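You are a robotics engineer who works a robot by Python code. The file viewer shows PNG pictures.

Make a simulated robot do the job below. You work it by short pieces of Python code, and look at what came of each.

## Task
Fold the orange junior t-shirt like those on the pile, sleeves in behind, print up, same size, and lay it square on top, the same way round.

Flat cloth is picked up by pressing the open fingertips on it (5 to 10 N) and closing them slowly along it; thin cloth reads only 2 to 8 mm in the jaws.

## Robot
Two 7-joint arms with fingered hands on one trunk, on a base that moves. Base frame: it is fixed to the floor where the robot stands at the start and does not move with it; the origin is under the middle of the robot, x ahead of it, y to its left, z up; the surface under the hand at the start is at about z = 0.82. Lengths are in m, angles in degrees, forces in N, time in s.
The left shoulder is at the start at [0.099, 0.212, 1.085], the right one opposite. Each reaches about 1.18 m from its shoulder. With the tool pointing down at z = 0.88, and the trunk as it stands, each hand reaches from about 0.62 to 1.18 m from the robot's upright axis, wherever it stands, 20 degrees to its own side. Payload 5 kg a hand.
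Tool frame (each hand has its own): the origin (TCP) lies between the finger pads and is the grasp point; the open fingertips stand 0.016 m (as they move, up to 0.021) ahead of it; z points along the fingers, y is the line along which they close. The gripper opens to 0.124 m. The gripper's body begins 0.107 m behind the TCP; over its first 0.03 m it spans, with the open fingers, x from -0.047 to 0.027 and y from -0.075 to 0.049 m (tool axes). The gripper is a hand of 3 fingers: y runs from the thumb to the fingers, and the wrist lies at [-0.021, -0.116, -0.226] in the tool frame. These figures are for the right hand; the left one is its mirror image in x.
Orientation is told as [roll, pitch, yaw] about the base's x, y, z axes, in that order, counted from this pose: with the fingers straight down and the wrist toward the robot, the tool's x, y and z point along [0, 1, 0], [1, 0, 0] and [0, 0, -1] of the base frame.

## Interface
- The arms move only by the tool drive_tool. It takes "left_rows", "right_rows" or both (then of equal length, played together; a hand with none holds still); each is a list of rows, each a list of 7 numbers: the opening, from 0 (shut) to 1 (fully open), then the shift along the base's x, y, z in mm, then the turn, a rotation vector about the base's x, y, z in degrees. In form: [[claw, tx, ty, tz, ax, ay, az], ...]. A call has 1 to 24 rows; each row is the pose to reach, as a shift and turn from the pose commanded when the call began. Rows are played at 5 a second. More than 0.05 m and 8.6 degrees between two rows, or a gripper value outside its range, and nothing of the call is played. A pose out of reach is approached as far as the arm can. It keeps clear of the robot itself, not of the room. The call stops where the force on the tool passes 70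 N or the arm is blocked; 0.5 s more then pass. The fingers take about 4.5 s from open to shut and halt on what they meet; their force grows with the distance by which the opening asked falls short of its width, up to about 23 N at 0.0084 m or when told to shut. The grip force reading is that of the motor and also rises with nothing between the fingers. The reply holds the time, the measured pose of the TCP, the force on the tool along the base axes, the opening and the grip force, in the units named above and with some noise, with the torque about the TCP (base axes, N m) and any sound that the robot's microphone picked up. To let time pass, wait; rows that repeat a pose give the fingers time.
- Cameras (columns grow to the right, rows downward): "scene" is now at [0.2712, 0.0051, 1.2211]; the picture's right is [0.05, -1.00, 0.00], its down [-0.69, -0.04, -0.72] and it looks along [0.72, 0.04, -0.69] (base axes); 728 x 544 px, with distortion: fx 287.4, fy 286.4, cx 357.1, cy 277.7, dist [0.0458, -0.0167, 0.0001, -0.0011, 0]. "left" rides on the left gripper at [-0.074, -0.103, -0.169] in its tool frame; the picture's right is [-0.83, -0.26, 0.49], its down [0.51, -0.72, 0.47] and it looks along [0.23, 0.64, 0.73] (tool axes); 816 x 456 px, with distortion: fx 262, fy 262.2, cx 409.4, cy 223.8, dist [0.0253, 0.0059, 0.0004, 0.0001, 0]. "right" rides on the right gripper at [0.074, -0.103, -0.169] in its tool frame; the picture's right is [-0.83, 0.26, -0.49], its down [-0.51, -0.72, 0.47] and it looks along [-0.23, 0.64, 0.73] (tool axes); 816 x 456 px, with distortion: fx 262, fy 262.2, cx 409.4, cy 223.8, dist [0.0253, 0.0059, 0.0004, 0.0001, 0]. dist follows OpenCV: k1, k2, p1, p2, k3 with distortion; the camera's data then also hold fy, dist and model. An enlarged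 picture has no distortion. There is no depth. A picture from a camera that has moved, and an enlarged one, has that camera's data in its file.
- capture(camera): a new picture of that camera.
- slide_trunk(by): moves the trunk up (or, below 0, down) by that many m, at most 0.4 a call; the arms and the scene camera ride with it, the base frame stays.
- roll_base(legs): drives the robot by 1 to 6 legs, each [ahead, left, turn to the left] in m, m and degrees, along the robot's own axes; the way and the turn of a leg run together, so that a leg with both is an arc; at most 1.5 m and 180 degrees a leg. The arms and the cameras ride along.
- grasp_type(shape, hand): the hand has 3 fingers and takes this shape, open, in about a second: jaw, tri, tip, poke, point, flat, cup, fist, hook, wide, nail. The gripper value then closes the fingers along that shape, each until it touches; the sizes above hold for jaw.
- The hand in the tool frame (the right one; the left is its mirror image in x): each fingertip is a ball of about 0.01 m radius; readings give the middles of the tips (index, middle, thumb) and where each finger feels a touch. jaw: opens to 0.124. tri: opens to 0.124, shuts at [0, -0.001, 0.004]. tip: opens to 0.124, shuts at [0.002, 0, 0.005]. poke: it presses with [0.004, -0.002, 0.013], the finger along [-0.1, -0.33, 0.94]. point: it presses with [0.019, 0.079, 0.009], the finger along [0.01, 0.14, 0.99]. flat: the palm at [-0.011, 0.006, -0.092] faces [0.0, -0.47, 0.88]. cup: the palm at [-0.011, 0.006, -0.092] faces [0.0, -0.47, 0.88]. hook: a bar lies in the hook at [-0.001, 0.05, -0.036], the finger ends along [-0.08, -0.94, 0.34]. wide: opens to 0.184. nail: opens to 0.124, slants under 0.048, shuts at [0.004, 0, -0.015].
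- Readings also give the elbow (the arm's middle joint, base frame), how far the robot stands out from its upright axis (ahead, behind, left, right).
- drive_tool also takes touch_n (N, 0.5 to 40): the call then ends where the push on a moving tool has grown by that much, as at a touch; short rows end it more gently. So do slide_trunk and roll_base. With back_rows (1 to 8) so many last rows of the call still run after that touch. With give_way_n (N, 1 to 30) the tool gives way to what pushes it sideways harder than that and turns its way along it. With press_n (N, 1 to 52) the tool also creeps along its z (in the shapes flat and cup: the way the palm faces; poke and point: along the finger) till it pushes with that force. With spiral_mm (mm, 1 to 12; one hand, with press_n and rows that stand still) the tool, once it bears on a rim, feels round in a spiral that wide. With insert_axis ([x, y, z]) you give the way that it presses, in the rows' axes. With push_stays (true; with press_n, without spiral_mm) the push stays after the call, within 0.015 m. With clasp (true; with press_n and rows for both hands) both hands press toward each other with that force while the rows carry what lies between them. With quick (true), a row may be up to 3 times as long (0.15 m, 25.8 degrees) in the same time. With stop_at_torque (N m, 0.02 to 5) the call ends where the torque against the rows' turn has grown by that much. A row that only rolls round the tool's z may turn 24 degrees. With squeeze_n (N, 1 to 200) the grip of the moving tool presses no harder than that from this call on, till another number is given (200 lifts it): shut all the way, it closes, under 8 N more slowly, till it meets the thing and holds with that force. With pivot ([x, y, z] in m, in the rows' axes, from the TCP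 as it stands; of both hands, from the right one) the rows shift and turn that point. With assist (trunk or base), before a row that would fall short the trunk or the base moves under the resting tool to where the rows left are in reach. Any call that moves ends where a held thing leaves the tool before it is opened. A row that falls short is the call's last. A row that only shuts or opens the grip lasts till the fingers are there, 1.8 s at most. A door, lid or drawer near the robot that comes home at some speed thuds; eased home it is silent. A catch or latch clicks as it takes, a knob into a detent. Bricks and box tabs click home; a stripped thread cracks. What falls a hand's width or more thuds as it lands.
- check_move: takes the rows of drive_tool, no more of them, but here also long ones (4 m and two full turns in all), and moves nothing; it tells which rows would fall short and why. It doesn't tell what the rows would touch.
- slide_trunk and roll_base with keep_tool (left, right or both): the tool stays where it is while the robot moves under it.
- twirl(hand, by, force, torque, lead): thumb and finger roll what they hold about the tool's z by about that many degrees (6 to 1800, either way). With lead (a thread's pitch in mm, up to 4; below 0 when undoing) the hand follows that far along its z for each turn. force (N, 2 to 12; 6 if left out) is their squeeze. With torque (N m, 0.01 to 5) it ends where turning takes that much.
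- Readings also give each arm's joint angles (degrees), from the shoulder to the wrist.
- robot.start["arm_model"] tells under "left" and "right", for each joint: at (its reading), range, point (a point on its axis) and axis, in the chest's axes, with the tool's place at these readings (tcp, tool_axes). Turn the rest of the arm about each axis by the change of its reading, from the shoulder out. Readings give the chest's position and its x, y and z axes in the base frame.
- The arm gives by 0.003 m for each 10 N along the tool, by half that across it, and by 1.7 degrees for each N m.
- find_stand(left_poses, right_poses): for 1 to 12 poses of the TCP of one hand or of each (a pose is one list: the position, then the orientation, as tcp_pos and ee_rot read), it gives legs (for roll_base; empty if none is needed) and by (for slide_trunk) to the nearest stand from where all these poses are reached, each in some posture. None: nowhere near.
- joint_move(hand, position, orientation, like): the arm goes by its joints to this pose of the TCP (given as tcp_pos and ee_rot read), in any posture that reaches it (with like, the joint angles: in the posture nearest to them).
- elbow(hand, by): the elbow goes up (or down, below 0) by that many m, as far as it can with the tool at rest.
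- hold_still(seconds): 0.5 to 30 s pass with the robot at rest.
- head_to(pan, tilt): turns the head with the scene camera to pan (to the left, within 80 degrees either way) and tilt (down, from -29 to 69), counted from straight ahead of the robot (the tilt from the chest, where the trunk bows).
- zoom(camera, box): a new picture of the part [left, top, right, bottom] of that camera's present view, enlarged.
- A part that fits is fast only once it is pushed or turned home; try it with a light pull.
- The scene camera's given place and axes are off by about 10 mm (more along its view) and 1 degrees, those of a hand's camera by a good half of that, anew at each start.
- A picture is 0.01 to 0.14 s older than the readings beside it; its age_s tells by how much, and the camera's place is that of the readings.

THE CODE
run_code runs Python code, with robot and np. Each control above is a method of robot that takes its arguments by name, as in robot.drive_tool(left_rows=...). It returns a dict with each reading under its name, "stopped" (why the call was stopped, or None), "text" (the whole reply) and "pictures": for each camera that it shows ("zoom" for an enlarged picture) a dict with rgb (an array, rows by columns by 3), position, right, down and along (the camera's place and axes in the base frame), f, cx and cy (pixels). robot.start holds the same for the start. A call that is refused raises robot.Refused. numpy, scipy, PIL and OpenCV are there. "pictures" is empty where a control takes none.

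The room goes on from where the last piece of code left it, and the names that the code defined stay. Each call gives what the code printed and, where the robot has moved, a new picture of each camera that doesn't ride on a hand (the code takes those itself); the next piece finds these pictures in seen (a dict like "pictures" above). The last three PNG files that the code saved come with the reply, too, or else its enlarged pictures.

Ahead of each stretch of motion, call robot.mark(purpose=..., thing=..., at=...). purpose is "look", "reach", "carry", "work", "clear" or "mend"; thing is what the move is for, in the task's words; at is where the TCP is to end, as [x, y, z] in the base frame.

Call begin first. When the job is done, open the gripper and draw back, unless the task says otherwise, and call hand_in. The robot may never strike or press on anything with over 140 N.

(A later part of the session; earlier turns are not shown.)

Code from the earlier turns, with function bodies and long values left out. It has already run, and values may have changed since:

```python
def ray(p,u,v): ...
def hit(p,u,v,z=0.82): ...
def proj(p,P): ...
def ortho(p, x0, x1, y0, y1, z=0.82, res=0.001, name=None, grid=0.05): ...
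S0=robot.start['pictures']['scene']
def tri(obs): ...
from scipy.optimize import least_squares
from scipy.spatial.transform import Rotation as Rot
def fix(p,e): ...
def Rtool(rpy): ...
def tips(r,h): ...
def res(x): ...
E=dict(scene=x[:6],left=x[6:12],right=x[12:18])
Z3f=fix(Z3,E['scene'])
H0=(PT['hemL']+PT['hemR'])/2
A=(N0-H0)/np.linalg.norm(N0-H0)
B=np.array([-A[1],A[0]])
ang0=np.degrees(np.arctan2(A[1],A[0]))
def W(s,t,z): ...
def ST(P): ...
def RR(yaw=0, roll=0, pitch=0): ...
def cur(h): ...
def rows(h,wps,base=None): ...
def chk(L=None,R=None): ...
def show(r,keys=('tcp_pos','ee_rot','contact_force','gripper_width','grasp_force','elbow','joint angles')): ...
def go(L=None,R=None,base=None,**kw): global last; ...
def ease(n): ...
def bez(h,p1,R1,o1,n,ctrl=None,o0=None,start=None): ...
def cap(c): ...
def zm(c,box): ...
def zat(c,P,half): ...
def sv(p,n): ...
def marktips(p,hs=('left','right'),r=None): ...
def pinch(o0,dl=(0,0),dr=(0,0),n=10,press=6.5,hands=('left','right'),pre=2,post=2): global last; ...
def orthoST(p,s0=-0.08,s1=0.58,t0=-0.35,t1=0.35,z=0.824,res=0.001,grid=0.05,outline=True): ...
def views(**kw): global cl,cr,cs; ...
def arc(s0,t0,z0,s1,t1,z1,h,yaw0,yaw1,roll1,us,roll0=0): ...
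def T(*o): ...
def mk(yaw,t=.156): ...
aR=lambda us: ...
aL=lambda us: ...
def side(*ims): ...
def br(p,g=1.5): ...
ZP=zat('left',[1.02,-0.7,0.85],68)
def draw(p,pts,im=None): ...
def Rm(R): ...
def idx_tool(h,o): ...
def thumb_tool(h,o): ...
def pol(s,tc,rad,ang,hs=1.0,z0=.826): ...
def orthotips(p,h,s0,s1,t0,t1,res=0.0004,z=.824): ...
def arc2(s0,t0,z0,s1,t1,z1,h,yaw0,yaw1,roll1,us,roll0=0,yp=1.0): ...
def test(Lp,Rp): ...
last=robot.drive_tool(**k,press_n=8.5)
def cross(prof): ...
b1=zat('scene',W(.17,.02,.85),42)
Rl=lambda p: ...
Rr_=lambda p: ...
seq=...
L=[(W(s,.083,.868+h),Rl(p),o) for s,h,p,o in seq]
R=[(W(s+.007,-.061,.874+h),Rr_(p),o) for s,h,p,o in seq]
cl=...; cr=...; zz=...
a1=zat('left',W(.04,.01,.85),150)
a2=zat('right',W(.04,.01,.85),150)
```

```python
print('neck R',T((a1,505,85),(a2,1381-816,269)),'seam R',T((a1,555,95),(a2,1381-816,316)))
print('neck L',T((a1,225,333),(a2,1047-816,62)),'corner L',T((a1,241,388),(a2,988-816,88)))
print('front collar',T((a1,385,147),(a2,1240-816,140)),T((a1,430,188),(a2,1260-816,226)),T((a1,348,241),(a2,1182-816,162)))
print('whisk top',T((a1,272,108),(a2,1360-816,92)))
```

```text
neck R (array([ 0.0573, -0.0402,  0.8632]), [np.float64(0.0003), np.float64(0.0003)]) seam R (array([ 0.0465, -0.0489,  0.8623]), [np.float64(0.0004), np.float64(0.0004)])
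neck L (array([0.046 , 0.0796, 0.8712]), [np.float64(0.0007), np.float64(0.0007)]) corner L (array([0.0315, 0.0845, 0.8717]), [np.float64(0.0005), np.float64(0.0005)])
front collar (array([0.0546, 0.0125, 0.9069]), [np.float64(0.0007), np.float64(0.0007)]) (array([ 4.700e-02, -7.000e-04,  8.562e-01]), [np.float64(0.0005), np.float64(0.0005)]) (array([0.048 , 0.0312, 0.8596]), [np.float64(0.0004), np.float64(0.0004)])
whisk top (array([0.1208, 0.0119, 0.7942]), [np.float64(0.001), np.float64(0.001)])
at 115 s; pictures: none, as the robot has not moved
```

```python
oS=0.05/0.124
def fing(h,s,t,zb,Rk,o):
    # TCP for the middle of the two fingertips at (s,t), their underside at zb
    m=np.array([(0.004 if h=='left' else -0.004),0.010+o*0.062,0.005])
    return W(s,t,zb+0.0105+(-0.002 if h=='left' else 0.003))-Rm(Rk)@m
Rl=RR(-13,-6,25);Rr_=RR(13,6,25)
p0l=fing('left',.088,.066,.856,Rl,oS);p0r=fing('right',.095,-.040,.852,Rr_,oS)
L=bez('left',p0l,Rl,oS,6,ctrl=p0l+[.02,0,.02]);R=bez('right',p0r,Rr_,oS,6,ctrl=p0r+[.02,0,.02])
for u in np.arange(1,13)/12:
    dz=-0.008*np.clip((u-.5)/.4,0,1)
    L.append((fing('left',.088-.138*u,.066-.003*u,.856+dz,Rl,oS),Rl,oS));R.append((fing('right',.095-.142*u,-.040-.005*u,.852+dz,Rr_,oS),Rr_,oS))
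L+=bez('left',W(.0,.10,.95),RR(-15,-8,12),oS,6,ctrl=L[-1][0]+[-.02,0,.06],o0=oS,start=L[-1][:2]);R+=bez('right',W(.0,-.08,.955),RR(15,8,12),oS,6,ctrl=R[-1][0]+[-.02,0,.06],o0=oS,start=R[-1][:2])
if test(L,R):
    robot.mark(purpose='work',thing='smooth the collar of the folded t-shirt',at=L[17][0].tolist())
    go(L,R)
    cl=cap('left');cr=cap('right');sv(br(np.vstack([cl['rgb'],cr['rgb']]),1.2),'lr.png')
    zz=zat('scene',W(.08,.02,.85),85); sv(zz,'s.png'); sv(np.hstack([orthoST(p,res=0.0007,t0=-.15,t1=.2,s1=.35,outline=False,z=.845) for p in (zz,cl,cr)]),'o.png')
```

```text
['every row is in reach']
t 120.9 stopped None
  left tcp_pos=[0.6297, 0.1438, 0.9502] ee_rot=[-10.6, 9.6, -17.0] contact_force=[0.3, -0.2, 0.0] gripper_width=0.0493 grasp_force=0.0 elbow=[0.3569, 0.611, 1.15] joint angles=[141.3, 60.6, -93.5, 125.7, 86.2, -68.7, 54.9] st [-0.0015  0.1006]
  right tcp_pos=[0.6252, -0.0365, 0.9549] ee_rot=[10.9, 9.4, 13.0] contact_force=[-0.1, -0.5, -0.3] gripper_width=0.0485 grasp_force=0.1 elbow=[0.45, -0.538, 1.1161] joint angles=[130.8, 47.1, -80.5, 125.7, -101.9, 79.1, -108.5] st [-0.0001 -0.0798]
   ["left joints allow a turn about the tool's z of: [210.0, -140.0]", "right joints allow a turn about the tool's z of: [310.0, -50.0]"]
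at 121 s; pictures: scene, lr.png, s.png, o.png
```

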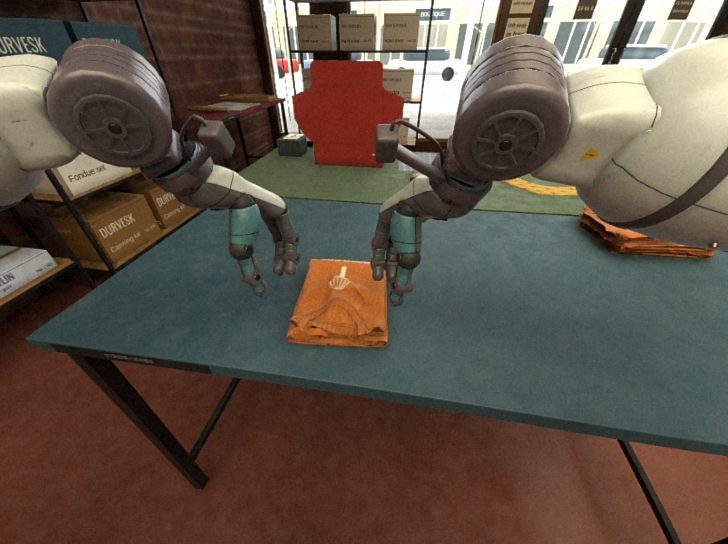

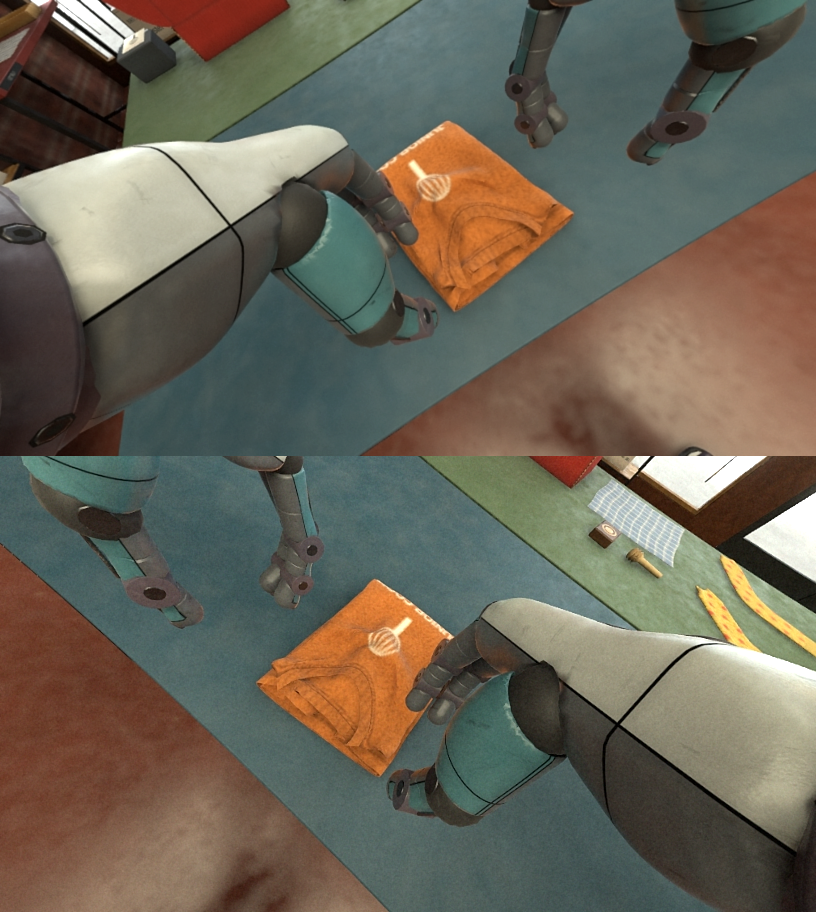

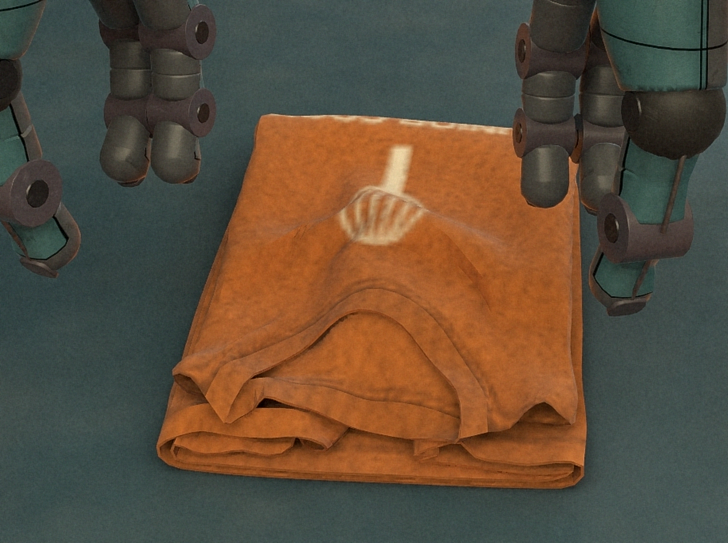

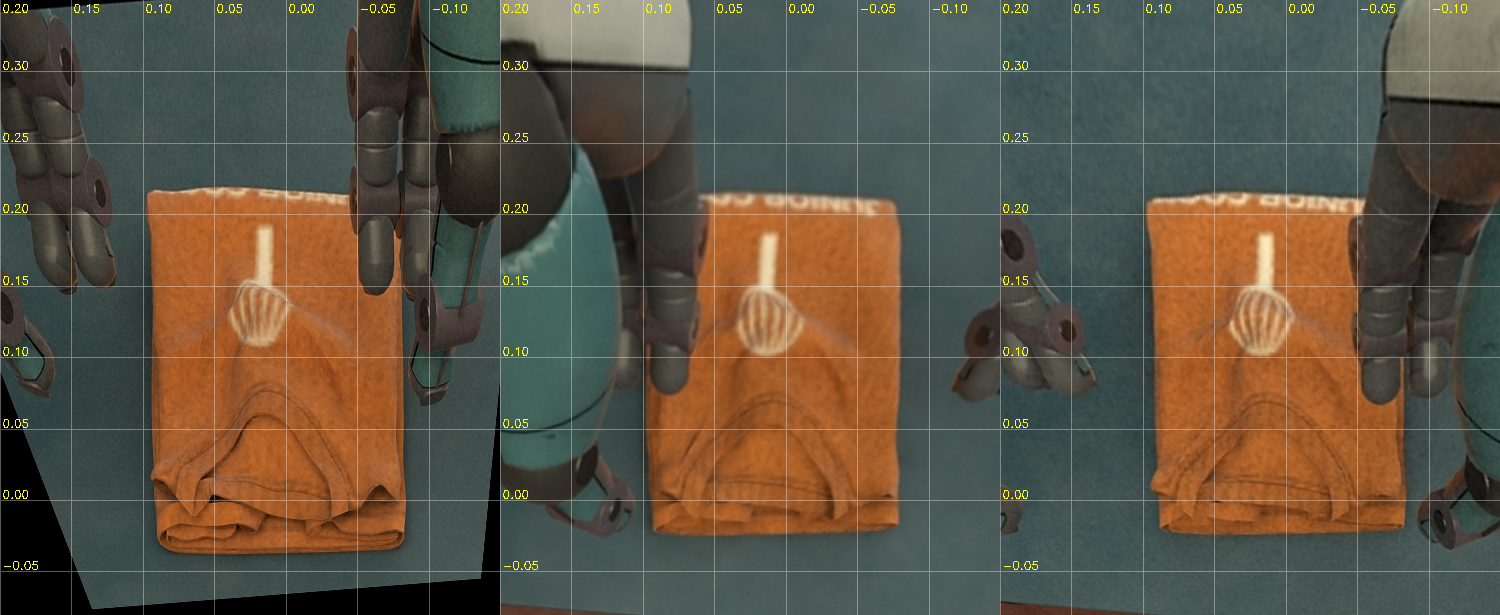

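```python
AM=robot.start['arm_model']
def fk(h,q,chest=None):
    m=AM[h]; T_=np.eye(4); pts=[]
    for i in range(7):
        ax=np.array(m['axis'][i]);p=np.array(m['point'][i]); pts.append((T_@np.r_[p,1])[:3])
        Ri=Rot.from_rotvec(ax/np.linalg.norm(ax)*np.radians(q[i]-m['at'][i])).as_matrix(); Ti=np.eye(4);Ti[:3,:3]=Ri;Ti[:3,3]=p-Ri@p; T_=T_@Ti
    P=(T_@np.r_[m['tcp'],1])[:3]; Rt=T_[:3,:3]@np.array(m['tool_axes']).T
    cp,ca=chest if chest else (np.array(last['chest position']),np.array(last['chest axes']).T)
    return cp+ca@P,ca@Rt,[cp+ca@p for p in pts]
for h in('left','right'):
    P,Rt,pts=fk(h,last[h+'_joint angles']); print(P.round(4),last[h+'_tcp_pos'],pts[3].round(3),np.degrees(Rot.from_matrix(Rt@Rtool(last[h+'_ee_rot']).T).magnitude()).round(2))
def ik(h,P,R,q0,ez=None,chest=None):
    rg=np.array(AM[h]['range']); Rd=Rm(R)
    def f(q):
        p,Rt,pts=fk(h,q,chest); o=list((p-P)*200)+list(Rot.from_matrix(Rt@Rd.T).as_rotvec()*40)+list((q-q0)*0.0005)
        if ez is not None: o.append((pts[3][2]-ez)*2)
        return o
    s=least_squares(f,np.clip(q0,rg[:,0]+3,rg[:,1]-3),bounds=(rg[:,0]+2,rg[:,1]-2)); p,Rt,pts=fk(h,s.x,chest)
    return s.x,np.linalg.norm(p-P),np.degrees(Rot.from_matrix(Rt@Rd.T).magnitude()),pts
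qR=np.array(last['right_joint angles']);qL=np.array(last['left_joint angles'])
for x in(.70,.80,.88):
  for pit in(-20,-30,-40):
    q,e,a,pts=ik('right',np.array([x,-.02,.835]),RR(13,7,pit),qR,1.03); print(x,pit,q.round(0),round(e,3),round(a,1),pts[3].round(2))
S0f=fix(S0,E['scene']); cs=cap('scene')
print([hit(cs,u,v,.821).round(3) for u,v in((130,356),(340,389),(600,424),(727,438))])
sv(zm('scene',[200,300,480,450]),'s.png')
```

```text
[0.6294 0.1436 0.9499] [0.6297, 0.1438, 0.9502] [0.357 0.611 1.15 ] 0.1
[ 0.625  -0.0363  0.955 ] [0.6252, -0.0365, 0.9549] [ 0.449 -0.538  1.117] 0.09
0.7 -20 [ 118.   45.  -93.  131. -157.   74.  -95.] 0.0 0.0 [ 0.46 -0.53  1.03]
0.7 -30 [ 155.   28. -136.  133. -162.   70.  -57.] 0.005 5.1 [ 0.49 -0.41  1.27]
0.7 -40 [ 161.   12. -145.  133. -162.   82.  -41.] 0.012 9.9 [ 0.51 -0.29  1.33]
0.8 -20 [ 118.   42.  -91.  117. -154.   64. -101.] 0.0 0.0 [ 0.47 -0.51  1.03]
0.8 -30 [ 135.   39. -113.  119. -162.   62.  -83.] 0.004 3.9 [ 0.49 -0.49  1.13]
0.8 -40 [ 159.   14. -145.  120. -162.   68.  -47.] 0.01 10.8 [ 0.51 -0.31  1.31]
0.88 -20 [ 119.   38.  -90.  105. -150.   57. -107.] 0.0 0.0 [ 0.49 -0.48  1.03]
0.88 -30 [ 126.   38. -102.  107. -162.   55.  -93.] 0.002 2.4 [ 0.5  -0.48  1.07]
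0.88 -40 [ 157.   14. -145.  108. -162.   58.  -50.] 0.009 10.7 [ 0.52 -0.31  1.29]
[array([0.576, 0.393, 0.821]), array([0.528, 0.035, 0.821]), array([ 0.495, -0.327,  0.821]), array([ 0.483, -0.484,  0.821])]
at 121 s; pictures: s.png
```

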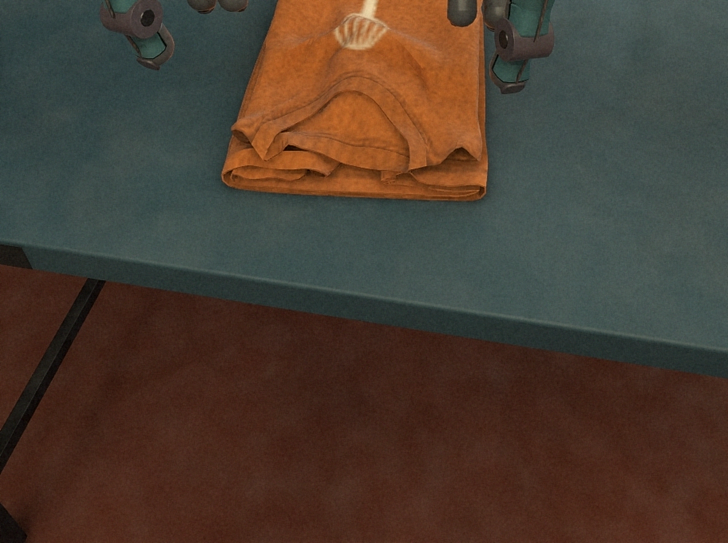

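```python
ze=zm('scene',[200,300,480,450])
e1=[hit(ze,u,v,.820) for u,v in((0,243),(364,295),(727,347))]
e2=[hit(cl,u,v,.820) for u,v in((365,453),(590,305),(814,171))]; e3=[hit(cr,u,v-456,.820) for u,v in((2,547),(190,720),(385,908))]
for e in(e1,e2,e3):
    e=np.array(e); k=np.polyfit(e[:,1],e[:,0],1); print(e.round(3).tolist(),'x at y=.05',np.polyval(k,.05).round(4),'ang',np.degrees(np.arctan(k[0])).round(1))
ch=(np.array(last['chest position'])+[-.22,0,0],np.array(last['chest axes']).T)
q0=np.array([125,40,-85,105,70,-65,55.])
for P,Rk in(([.61,-.01,.90],RR(8,7,0)),([.53,-.02,.835],RR(8,7,-50)),([.53,-.02,.835],RR(8,7,-60)),([.6,-.02,1.1],RR(8,7,-15))):
    q,e,a,pts=ik('right',np.array(P),Rk,q0,1.05,ch); print(q.round(0),round(e,3),round(a,1),pts[3].round(2),pts[5].round(2)); q0=q
```

```text
[[0.564, 0.27, 0.82], [0.538, 0.035, 0.82], [0.515, -0.173, 0.82]] x at y=.05 0.5396 ang 6.3
[[0.566, 0.298, 0.82], [0.534, 0.024, 0.82], [0.506, -0.219, 0.82]] x at y=.05 0.5372 ang 6.7
[[0.584, 0.432, 0.82], [0.548, 0.158, 0.82], [0.517, -0.114, 0.82]] x at y=.05 0.5364 ang 6.9
[121.  35. -78. 102.  57. -75.  64.] 0.0 0.0 [ 0.29 -0.46  1.05] [ 0.5  -0.07  1.12]
[ 124.   39. -115.  128.  -19.  -83.  108.] 0.0 0.0 [ 0.27 -0.49  1.05] [ 0.29 -0.08  0.89]
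[ 124.   36. -122.  126.  -30.  -90.  112.] 0.0 0.0 [ 0.28 -0.47  1.05] [ 0.28 -0.08  0.85]
[119.  31. -55. 107.  47. -91.  56.] 0.0 0.0 [ 0.3  -0.43  1.05] [ 0.43 -0.08  1.28]
at 121 s; pictures: 390_zoom.png
```

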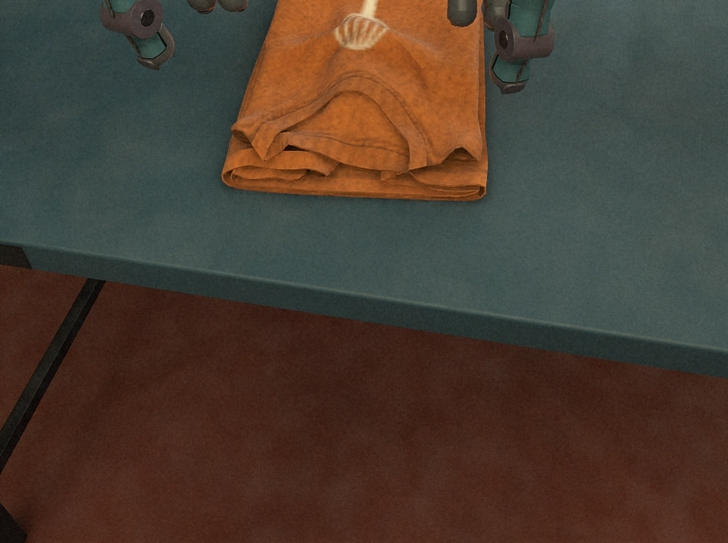

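```python
robot.mark(purpose='reach',thing='collar end of the folded t-shirt',at=[0.43,-0.04,0.955])
last=robot.roll_base(legs=[[-0.20,0,0]]); show(last); print(last['robot x, y, heading'],last['chest position'])
cs=cap('scene'); zz=zat('scene',W(.08,.02,.85),70); sv(np.hstack([orthoST(p,res=0.0007,t0=-.15,t1=.2,s0=-.15,s1=.3,outline=False,z=.825) for p in (zz,cap('left'),cap('right'))]),'o.png')
```

```text
t 123.1 stopped None
  left tcp_pos=[0.431, 0.1439, 0.9495] ee_rot=[-10.5, 9.5, -17.0] contact_force=[0.2, -0.3, -0.1] gripper_width=0.0493 grasp_force=0.0 elbow=[0.1569, 0.611, 1.1498] joint angles=[141.3, 60.7, -93.5, 125.8, 86.0, -68.6, 55.0] st [-0.2001  0.0942]
  right tcp_pos=[0.4258, -0.0364, 0.9546] ee_rot=[10.9, 9.4, 12.9] contact_force=[0.1, -0.2, -0.7] gripper_width=0.0485 grasp_force=0.0 elbow=[0.25, -0.5378, 1.1171] joint angles=[130.8, 47.2, -80.5, 125.8, -102.0, 79.1, -108.4] st [-0.1994 -0.0862]
[-0.1996, 0.0006, -0.0] [-0.1157, -0.0, 1.0949]
at 123 s; pictures: scene, o.png
```

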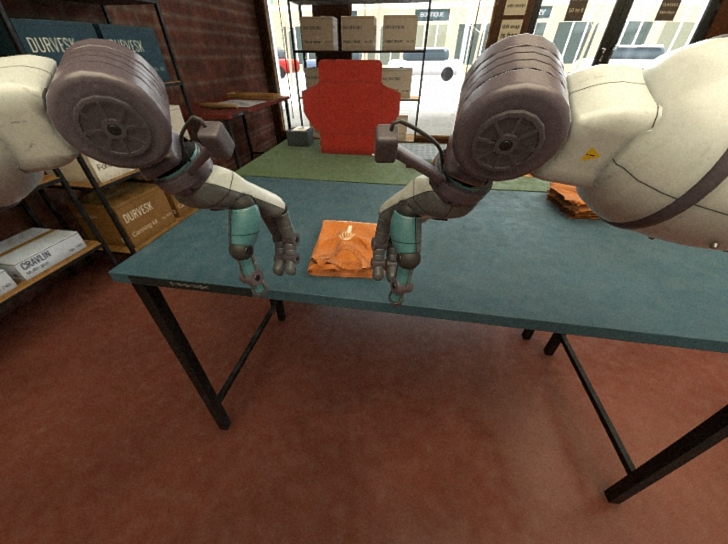

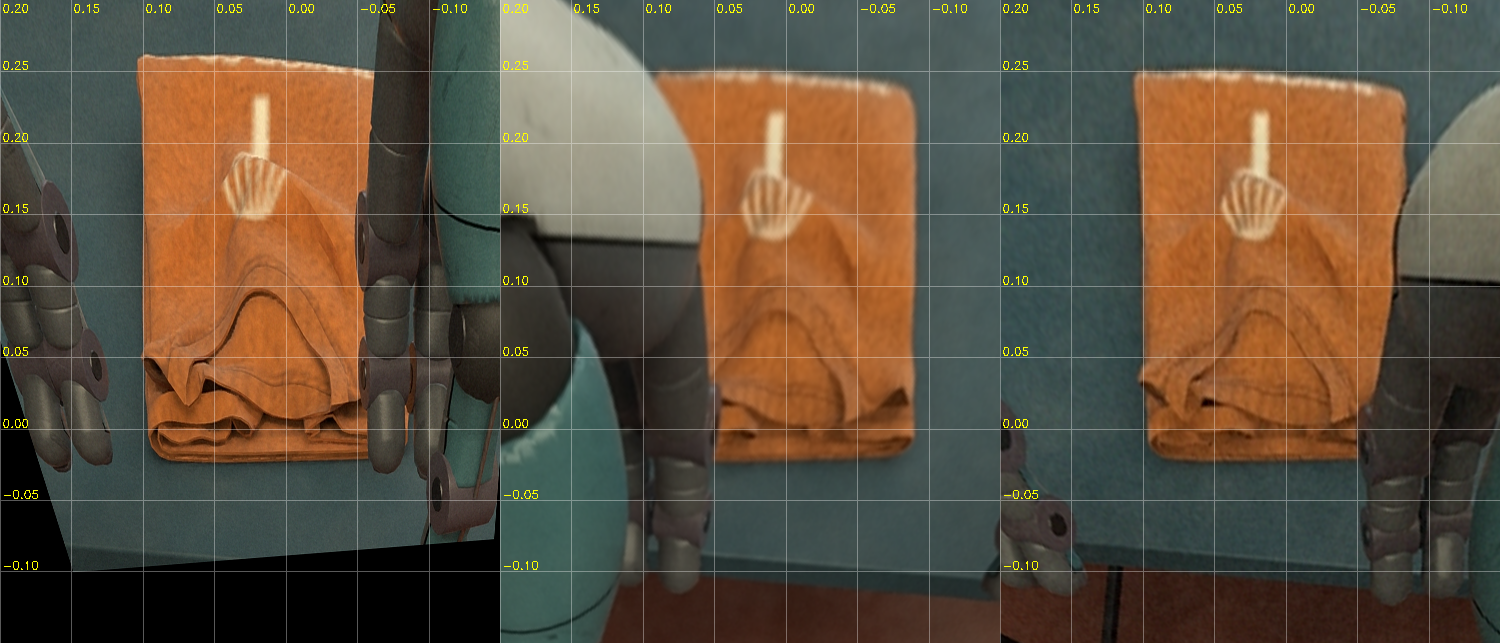

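```python
qR=np.array(last['right_joint angles']); Pt=np.array([.585,-.03,.955]); Rk=RR(8,7,0)
q,e,a,pts=ik('right',Pt,Rk,np.array([125,40,-80,105,57,-75,64.]),1.10); print(q.round(1),e,a)
P0=np.array(last['right_tcp_pos'])
for u in np.linspace(0,1,11):
    p,Rt,pts=fk('right',qR+(q-qR)*u); d=np.linalg.norm(np.cross(p-P0,(Pt-P0)/np.linalg.norm(Pt-P0)))
    print(round(u,1),p.round(2),'dev',round(d,2),'wrist',pts[5].round(2),'cam',(p+Rt@[.074,-.103,-.169]).round(2))
qflip=q
```

```text
[128.   39.5 -80.7 109.5  63.  -77.2  67.6] 6.712088779620831e-09 2.1804310222303963e-06
0.0 [ 0.43 -0.04  0.95] dev 0.0 wrist [ 0.36 -0.12  1.19] cam [ 0.35 -0.01  1.15]
0.1 [0.38 0.05 0.99] dev 0.1 wrist [ 0.37 -0.11  1.19] cam [ 0.37 -0.    1.2 ]
0.2 [0.36 0.11 1.07] dev 0.19 wrist [ 0.39 -0.11  1.19] cam [ 0.42 -0.01  1.23]
0.3 [0.39 0.14 1.15] dev 0.27 wrist [ 0.4  -0.11  1.19] cam [ 0.47 -0.03  1.23]
0.4 [0.44 0.14 1.21] dev 0.32 wrist [ 0.41 -0.11  1.18] cam [ 0.51 -0.06  1.19]
0.5 [0.52 0.12 1.24] dev 0.32 wrist [ 0.42 -0.1   1.18] cam [ 0.52 -0.07  1.14]
0.6 [0.6  0.09 1.22] dev 0.29 wrist [ 0.43 -0.1   1.18] cam [ 0.5  -0.06  1.1 ]
0.7 [0.64 0.05 1.16] dev 0.22 wrist [ 0.44 -0.1   1.18] cam [ 0.47 -0.04  1.09]
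0.8 [0.66 0.02 1.09] dev 0.14 wrist [ 0.45 -0.1   1.18] cam [ 0.45 -0.02  1.1 ]
0.9 [ 0.64 -0.01  1.01] dev 0.06 wrist [ 0.46 -0.09  1.18] cam [0.45 0.   1.12]
1.0 [ 0.59 -0.03  0.95] dev 0.0 wrist [ 0.47 -0.09  1.17] cam [0.47 0.01 1.13]
at 123 s; pictures: none, as the robot has not moved
```

```python
robot.mark(purpose='reach',thing='collar end of the folded t-shirt',at=Pt.tolist())
try:
    last=robot.joint_move(hand='right',position=Pt.tolist(),orientation=Rk.as_euler('xyz',degrees=True).tolist(),like=qflip.tolist()); show(last)
except robot.Refused as ex: print('refused',ex)
```

```text
t 128.7 stopped None
  left tcp_pos=[0.4305, 0.144, 0.9498] ee_rot=[-10.5, 9.5, -17.0] contact_force=[0.7, 0.0, 0.0] gripper_width=0.0493 grasp_force=0.0 elbow=[0.1569, 0.611, 1.1498] joint angles=[141.3, 60.7, -93.5, 125.7, 86.1, -68.7, 55.0] st [-0.2006  0.0942]
  right tcp_pos=[0.5846, -0.0302, 0.9541] ee_rot=[7.0, -0.8, 6.0] contact_force=[0.0, -0.1, -0.7] gripper_width=0.0485 grasp_force=0.0 elbow=[0.293, -0.4861, 1.082] joint angles=[125.1, 39.1, -77.2, 109.4, 61.7, -79.3, 66.5] st [-0.0409 -0.0748]
at 129 s; pictures: scene
```

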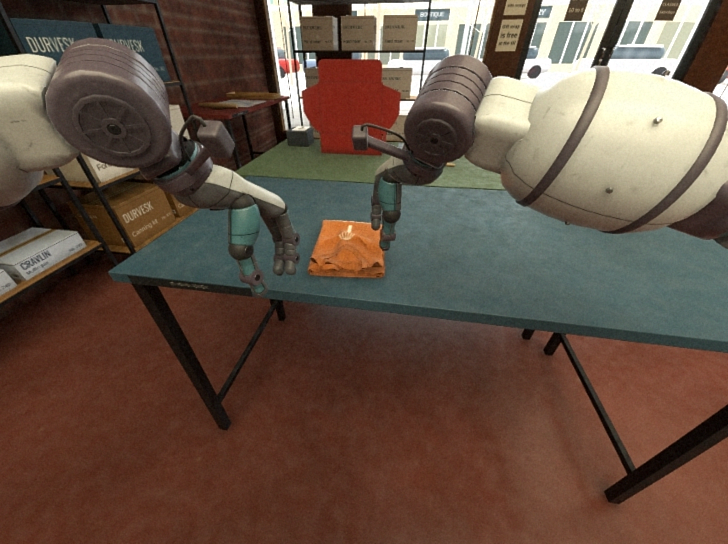

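```python
oD=0.08/0.124
Rl=RR(-10,-5,0);Rr_=RR(10,5,0)
pl=fing('left',.040,.076,.838,Rl,oD);pr=fing('right',.042,-.060,.838,Rr_,oD)
L=bez('left',pl,Rl,oD,11,ctrl=pl+[-.01,0,.10]);R=bez('right',pr,Rr_,oD,11,ctrl=pr+[0,0,.07])
if test(L,R):
    robot.mark(purpose='reach',thing='collar end of the folded t-shirt',at=pl.tolist())
    go(L,R)
    last=robot.drive_tool(left_rows=[[oD,0,0,0,0,0,0]]*6,right_rows=[[oD,0,0,0,0,0,0]]*6,press_n=3); show(last)
    for h in('left','right'): tp=tips(last,h); print(h,np.c_[ST(tp),tp[:,2]].round(4).tolist(),last[h+'_ft_torque'])
    cl=cap('left');cr=cap('right');sv(br(np.vstack([cl['rgb'],cr['rgb']]),1.2),'lr.png'); sv(zat('scene',W(.03,.01,.85),65),'s.png')
```

```text
['every row is in reach']
t 131.3 stopped None
  left tcp_pos=[0.6199, 0.124, 0.8515] ee_rot=[-5.2, -0.8, -11.8] contact_force=[0.3, 0.1, 0.1] gripper_width=0.0788 grasp_force=0.0 elbow=[0.247, 0.5419, 1.1122] joint angles=[132.2, 47.7, -98.8, 105.9, 64.7, -56.6, 57.3] st [-0.0107  0.0805]
  right tcp_pos=[0.6183, -0.0211, 0.8563] ee_rot=[5.1, -0.9, 8.1] contact_force=[0.4, -0.1, -0.3] gripper_width=0.08 grasp_force=0.1 elbow=[0.3018, -0.4699, 1.038] joint angles=[119.3, 36.9, -81.5, 104.6, 54.6, -72.5, 64.1] st [-0.0075 -0.0646]
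   ["left joints allow a turn about the tool's z of: [200.0, -150.0]", "right joints allow a turn about the tool's z of: [140.0, -210.0]"]
t 132.9 stopped None
  left tcp_pos=[0.62, 0.124, 0.8441] ee_rot=[-5.2, -0.8, -11.8] contact_force=[0.2, -0.1, 0.1] gripper_width=0.0788 grasp_force=0.0 elbow=[0.247, 0.542, 1.108] joint angles=[131.5, 47.7, -98.9, 105.8, 64.0, -56.3, 57.6] st [-0.0106  0.0805]
  right tcp_pos=[0.6183, -0.0207, 0.849] ee_rot=[5.1, -1.0, 8.1] contact_force=[0.6, -0.3, 0.7] gripper_width=0.0802 grasp_force=0.0 elbow=[0.301, -0.47, 1.0331] joint angles=[118.6, 36.8, -81.7, 104.6, 53.9, -72.1, 64.3] st [-0.0075 -0.0642]
   ["left joints allow a turn about the tool's z of: [200.0, -130.0]", "right joints allow a turn about the tool's z of: [140.0, -210.0]"]
left [[0.0358, 0.063, 0.8407], [0.0402, 0.0875, 0.8381], [-0.0617, 0.0885, 0.8389]] [0.01, 0.0, 0.01]
right [[0.0396, -0.0468, 0.8459], [0.0444, -0.0703, 0.8435], [-0.0566, -0.0719, 0.8439]] [0.02, 0.06, 0.04]
at 133 s; pictures: scene, lr.png, s.png
```

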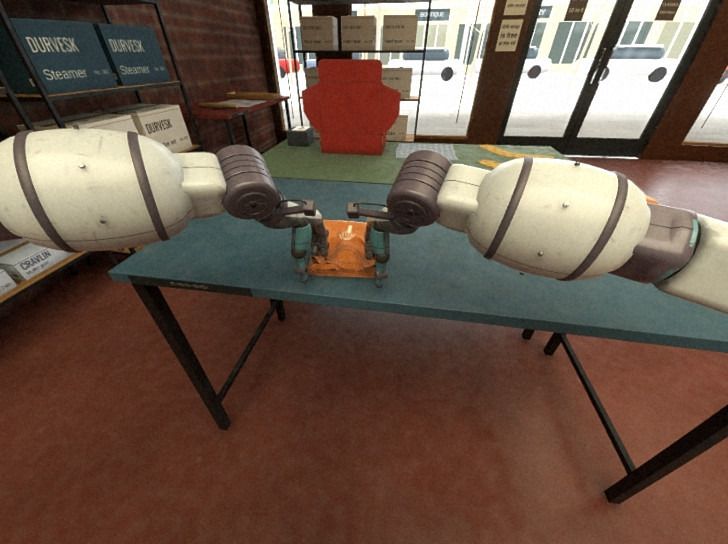

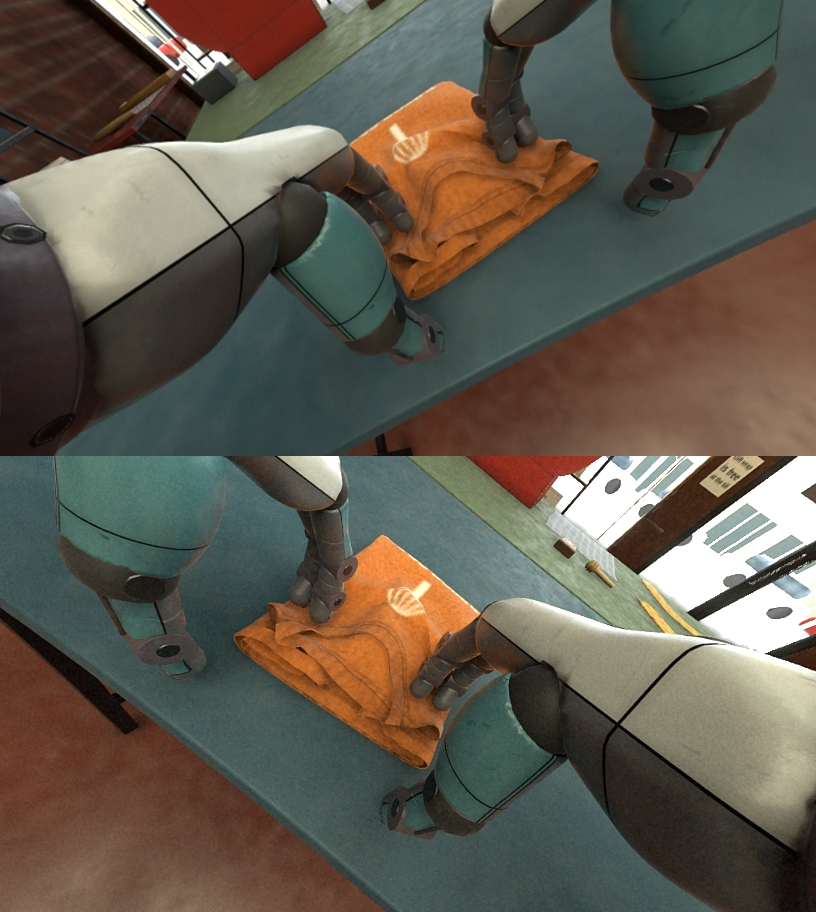

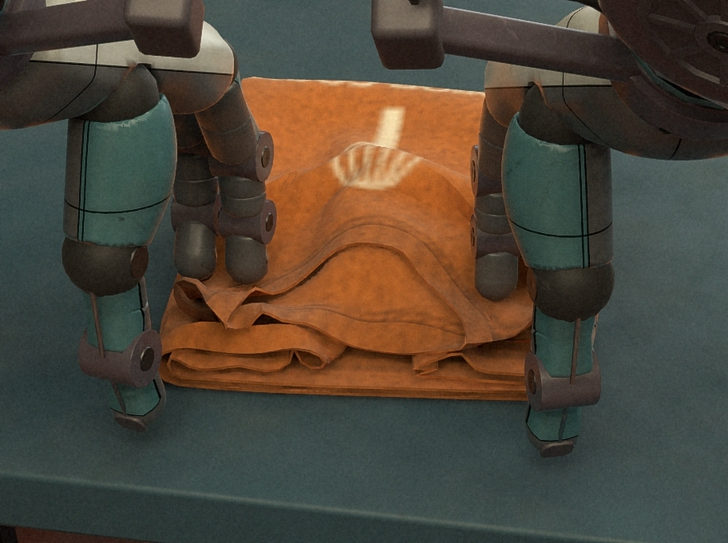

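```python
robot.mark(purpose='work',thing='slide the folded t-shirt to the table edge',at=[0.51,0.125,0.842])
def dragrows(d,u0,u1,n,pre):
    us=[u0]*pre+list(u0+(u1-u0)*ease(n)); return us
dL=-0.110*A+0.004*B; dR=-0.124*A+0.005*B
us=[0]*5+list(0.45*ease(7))
last=robot.drive_tool(left_rows=[[oD,*map(float,dL*u*1000),0,0,0,-5*u] for u in us],right_rows=[[oD,*map(float,dR*u*1000),0,0,0,-5*u] for u in us],press_n=3.5); show(last)
for h in('left','right'): tp=tips(last,h); print(h,np.c_[ST(tp),tp[:,2]].round(4).tolist(),last[h+'_ft_torque'])
cl=cap('left');cr=cap('right');sv(br(np.vstack([cl['rgb'],cr['rgb']]),1.2),'lr.png'); zz=zat('scene',W(.0,.01,.85),75); sv(zz,'s.png')
sv(np.hstack([orthoST(p,res=0.0007,t0=-.15,t1=.2,s0=-.18,s1=.25,outline=False,z=.84) for p in (zz,cl,cr)]),'o.png')
```

```text
t 135.9 stopped None
  left tcp_pos=[0.5711, 0.1264, 0.8386] ee_rot=[-5.0, -1.3, -13.8] contact_force=[1.5, -0.2, 3.6] gripper_width=0.079 grasp_force=0.1 elbow=[0.2241, 0.565, 1.0999] joint angles=[130.4, 51.7, -98.0, 113.6, 61.0, -57.4, 59.6] st [-0.0595  0.0813]
  right tcp_pos=[0.5632, -0.0159, 0.8458] ee_rot=[4.9, -1.5, 6.0] contact_force=[1.2, 0.6, 3.9] gripper_width=0.0819 grasp_force=0.1 elbow=[0.292, -0.4819, 1.025] joint angles=[117.2, 38.6, -81.1, 113.4, 50.3, -77.5, 71.7] st [-0.0628 -0.0612]
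   ["left joints allow a turn about the tool's z of: [210.0, -130.0]", "right joints allow a turn about the tool's z of: [110.0, -220.0]"]
left [[-0.0137, 0.0622, 0.8356], [-0.0085, 0.0865, 0.8331], [-0.1103, 0.0911, 0.833]] [-0.01, -0.15, -0.02]
right [[-0.0143, -0.0458, 0.8421], [-0.011, -0.0692, 0.8408], [-0.1135, -0.0673, 0.8406]] [0.02, -0.2, 0.07]
at 136 s; pictures: scene, lr.png, s.png, o.png
```

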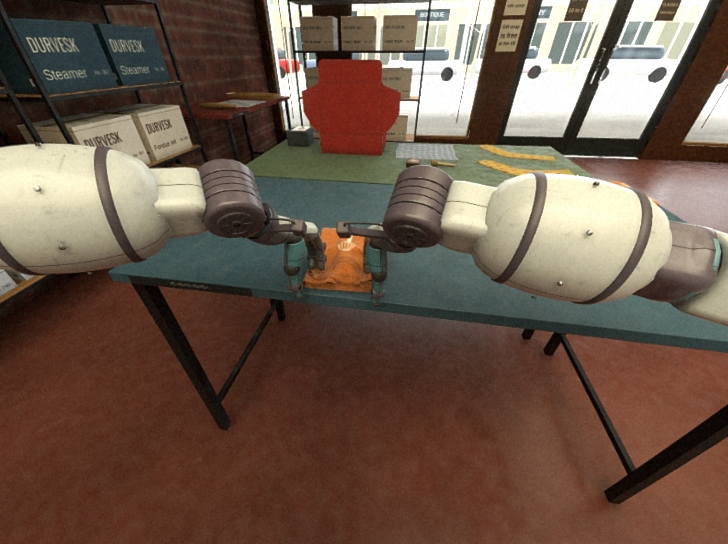

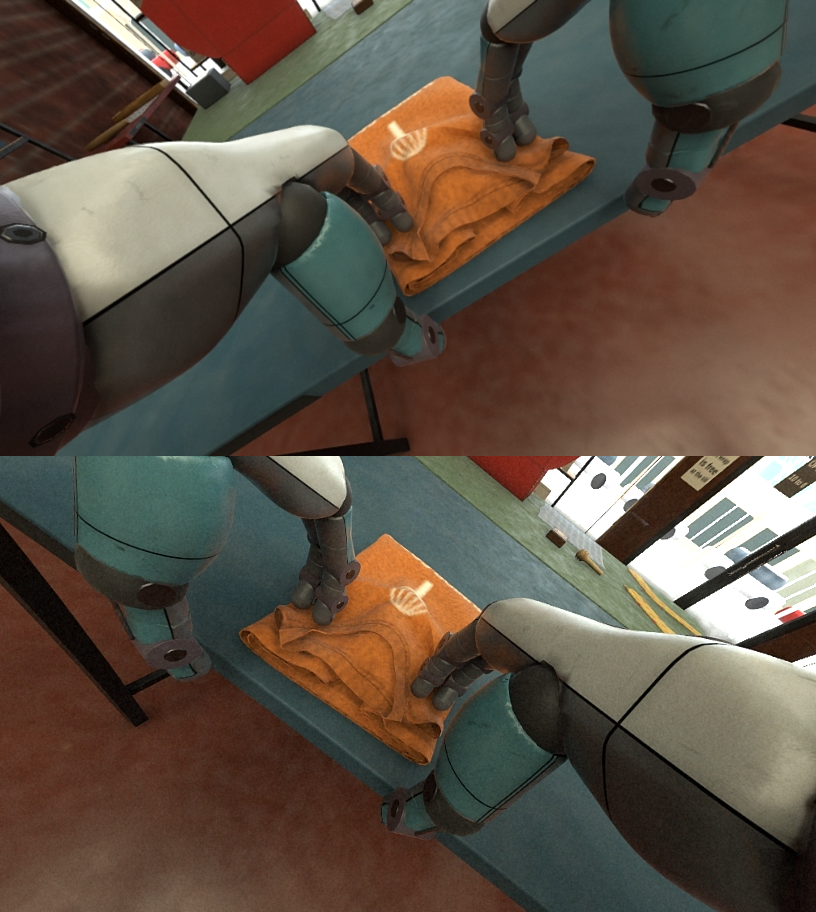

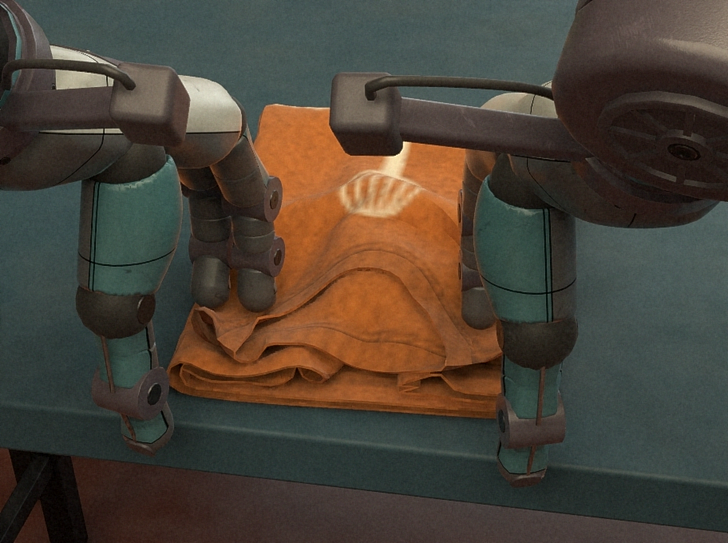

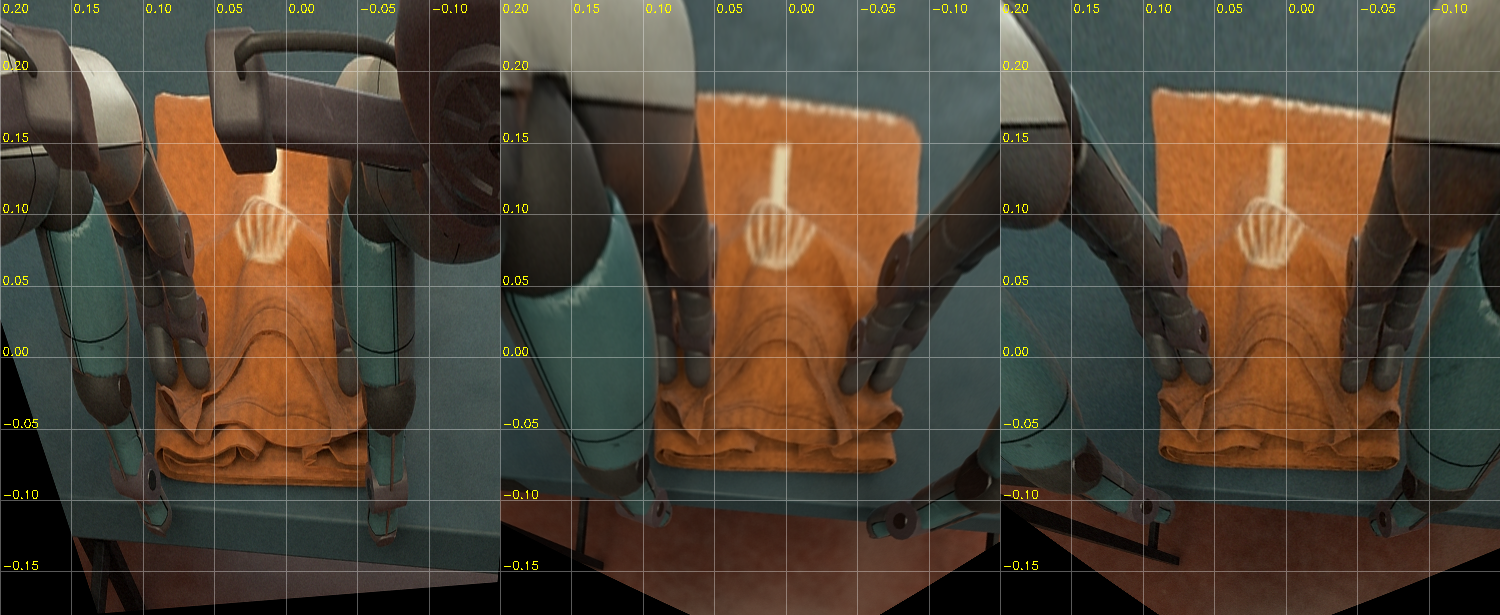

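```python
H0_,A_,B_,ang0_=H0.copy(),A.copy(),B.copy(),ang0
ang0=-6.7; A=np.array([np.cos(np.radians(ang0)),np.sin(np.radians(ang0))]); B=np.array([-A[1],A[0]]); H0=np.array([0.537,0.05])
k={}
for h in('left','right'):
    tp=tips(last,h); m=ST((tp[0]+tp[1])/2); print(h,m)
    d=(0.011-m[0])*A
    k[h+'_rows']=[[oD,float(d[0]*u*1000),float(d[1]*u*1000),0,0,0,-2.5*u] for u in ease(8)]
last=robot.drive_tool(**k,press_n=3.0); show(last)
for h in('left','right'): tp=tips(last,h); print(h,np.c_[ST(tp),tp[:,2]].round(4).tolist(),last[h+'_ft_torque'])
cl=cap('left');cr=cap('right');sv(br(np.vstack([cl['rgb'],cr['rgb']]),1.2),'lr.png'); zz=zat('scene',W(.0,.0,.83),75); sv(zz,'s.png')
sv(np.hstack([orthoST(p,res=0.0006,t0=-.15,t1=.15,s0=-.1,s1=.25,outline=False,z=.825) for p in (zz,cl,cr)]),'o.png')
```

```text
left [0.0737893  0.07704475]
right [ 0.08331281 -0.05447405]
t 138.3 stopped None
  left tcp_pos=[0.5084, 0.1341, 0.8384] ee_rot=[-5.0, -1.3, -16.2] contact_force=[1.2, 0.3, 4.1] gripper_width=0.0813 grasp_force=0.2 elbow=[0.19, 0.5939, 1.0941] joint angles=[129.4, 57.0, -96.9, 122.7, 59.3, -58.9, 60.6] st [-0.0382  0.0802]
  right tcp_pos=[0.4907, -0.0078, 0.845] ee_rot=[5.0, -1.6, 3.5] contact_force=[1.6, -0.1, 3.4] gripper_width=0.0808 grasp_force=0.1 elbow=[0.2858, -0.4879, 1.015] joint angles=[115.5, 39.4, -80.3, 123.9, 47.5, -85.2, 80.8] st [-0.0392 -0.0628]
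   ["left joints allow a turn about the tool's z of: [220.0, -120.0]", "right joints allow a turn about the tool's z of: [90.0, -240.0]"]
left [[0.01, 0.0629, 0.8353], [0.0136, 0.0859, 0.8325], [-0.0893, 0.0878, 0.8328]] [-0.05, -0.13, -0.03]
right [[0.0071, -0.046, 0.8419], [0.0128, -0.0687, 0.8401], [-0.0897, -0.0709, 0.8397]] [0.0, -0.19, 0.04]
at 139 s; pictures: scene, lr.png, s.png, o.png
```

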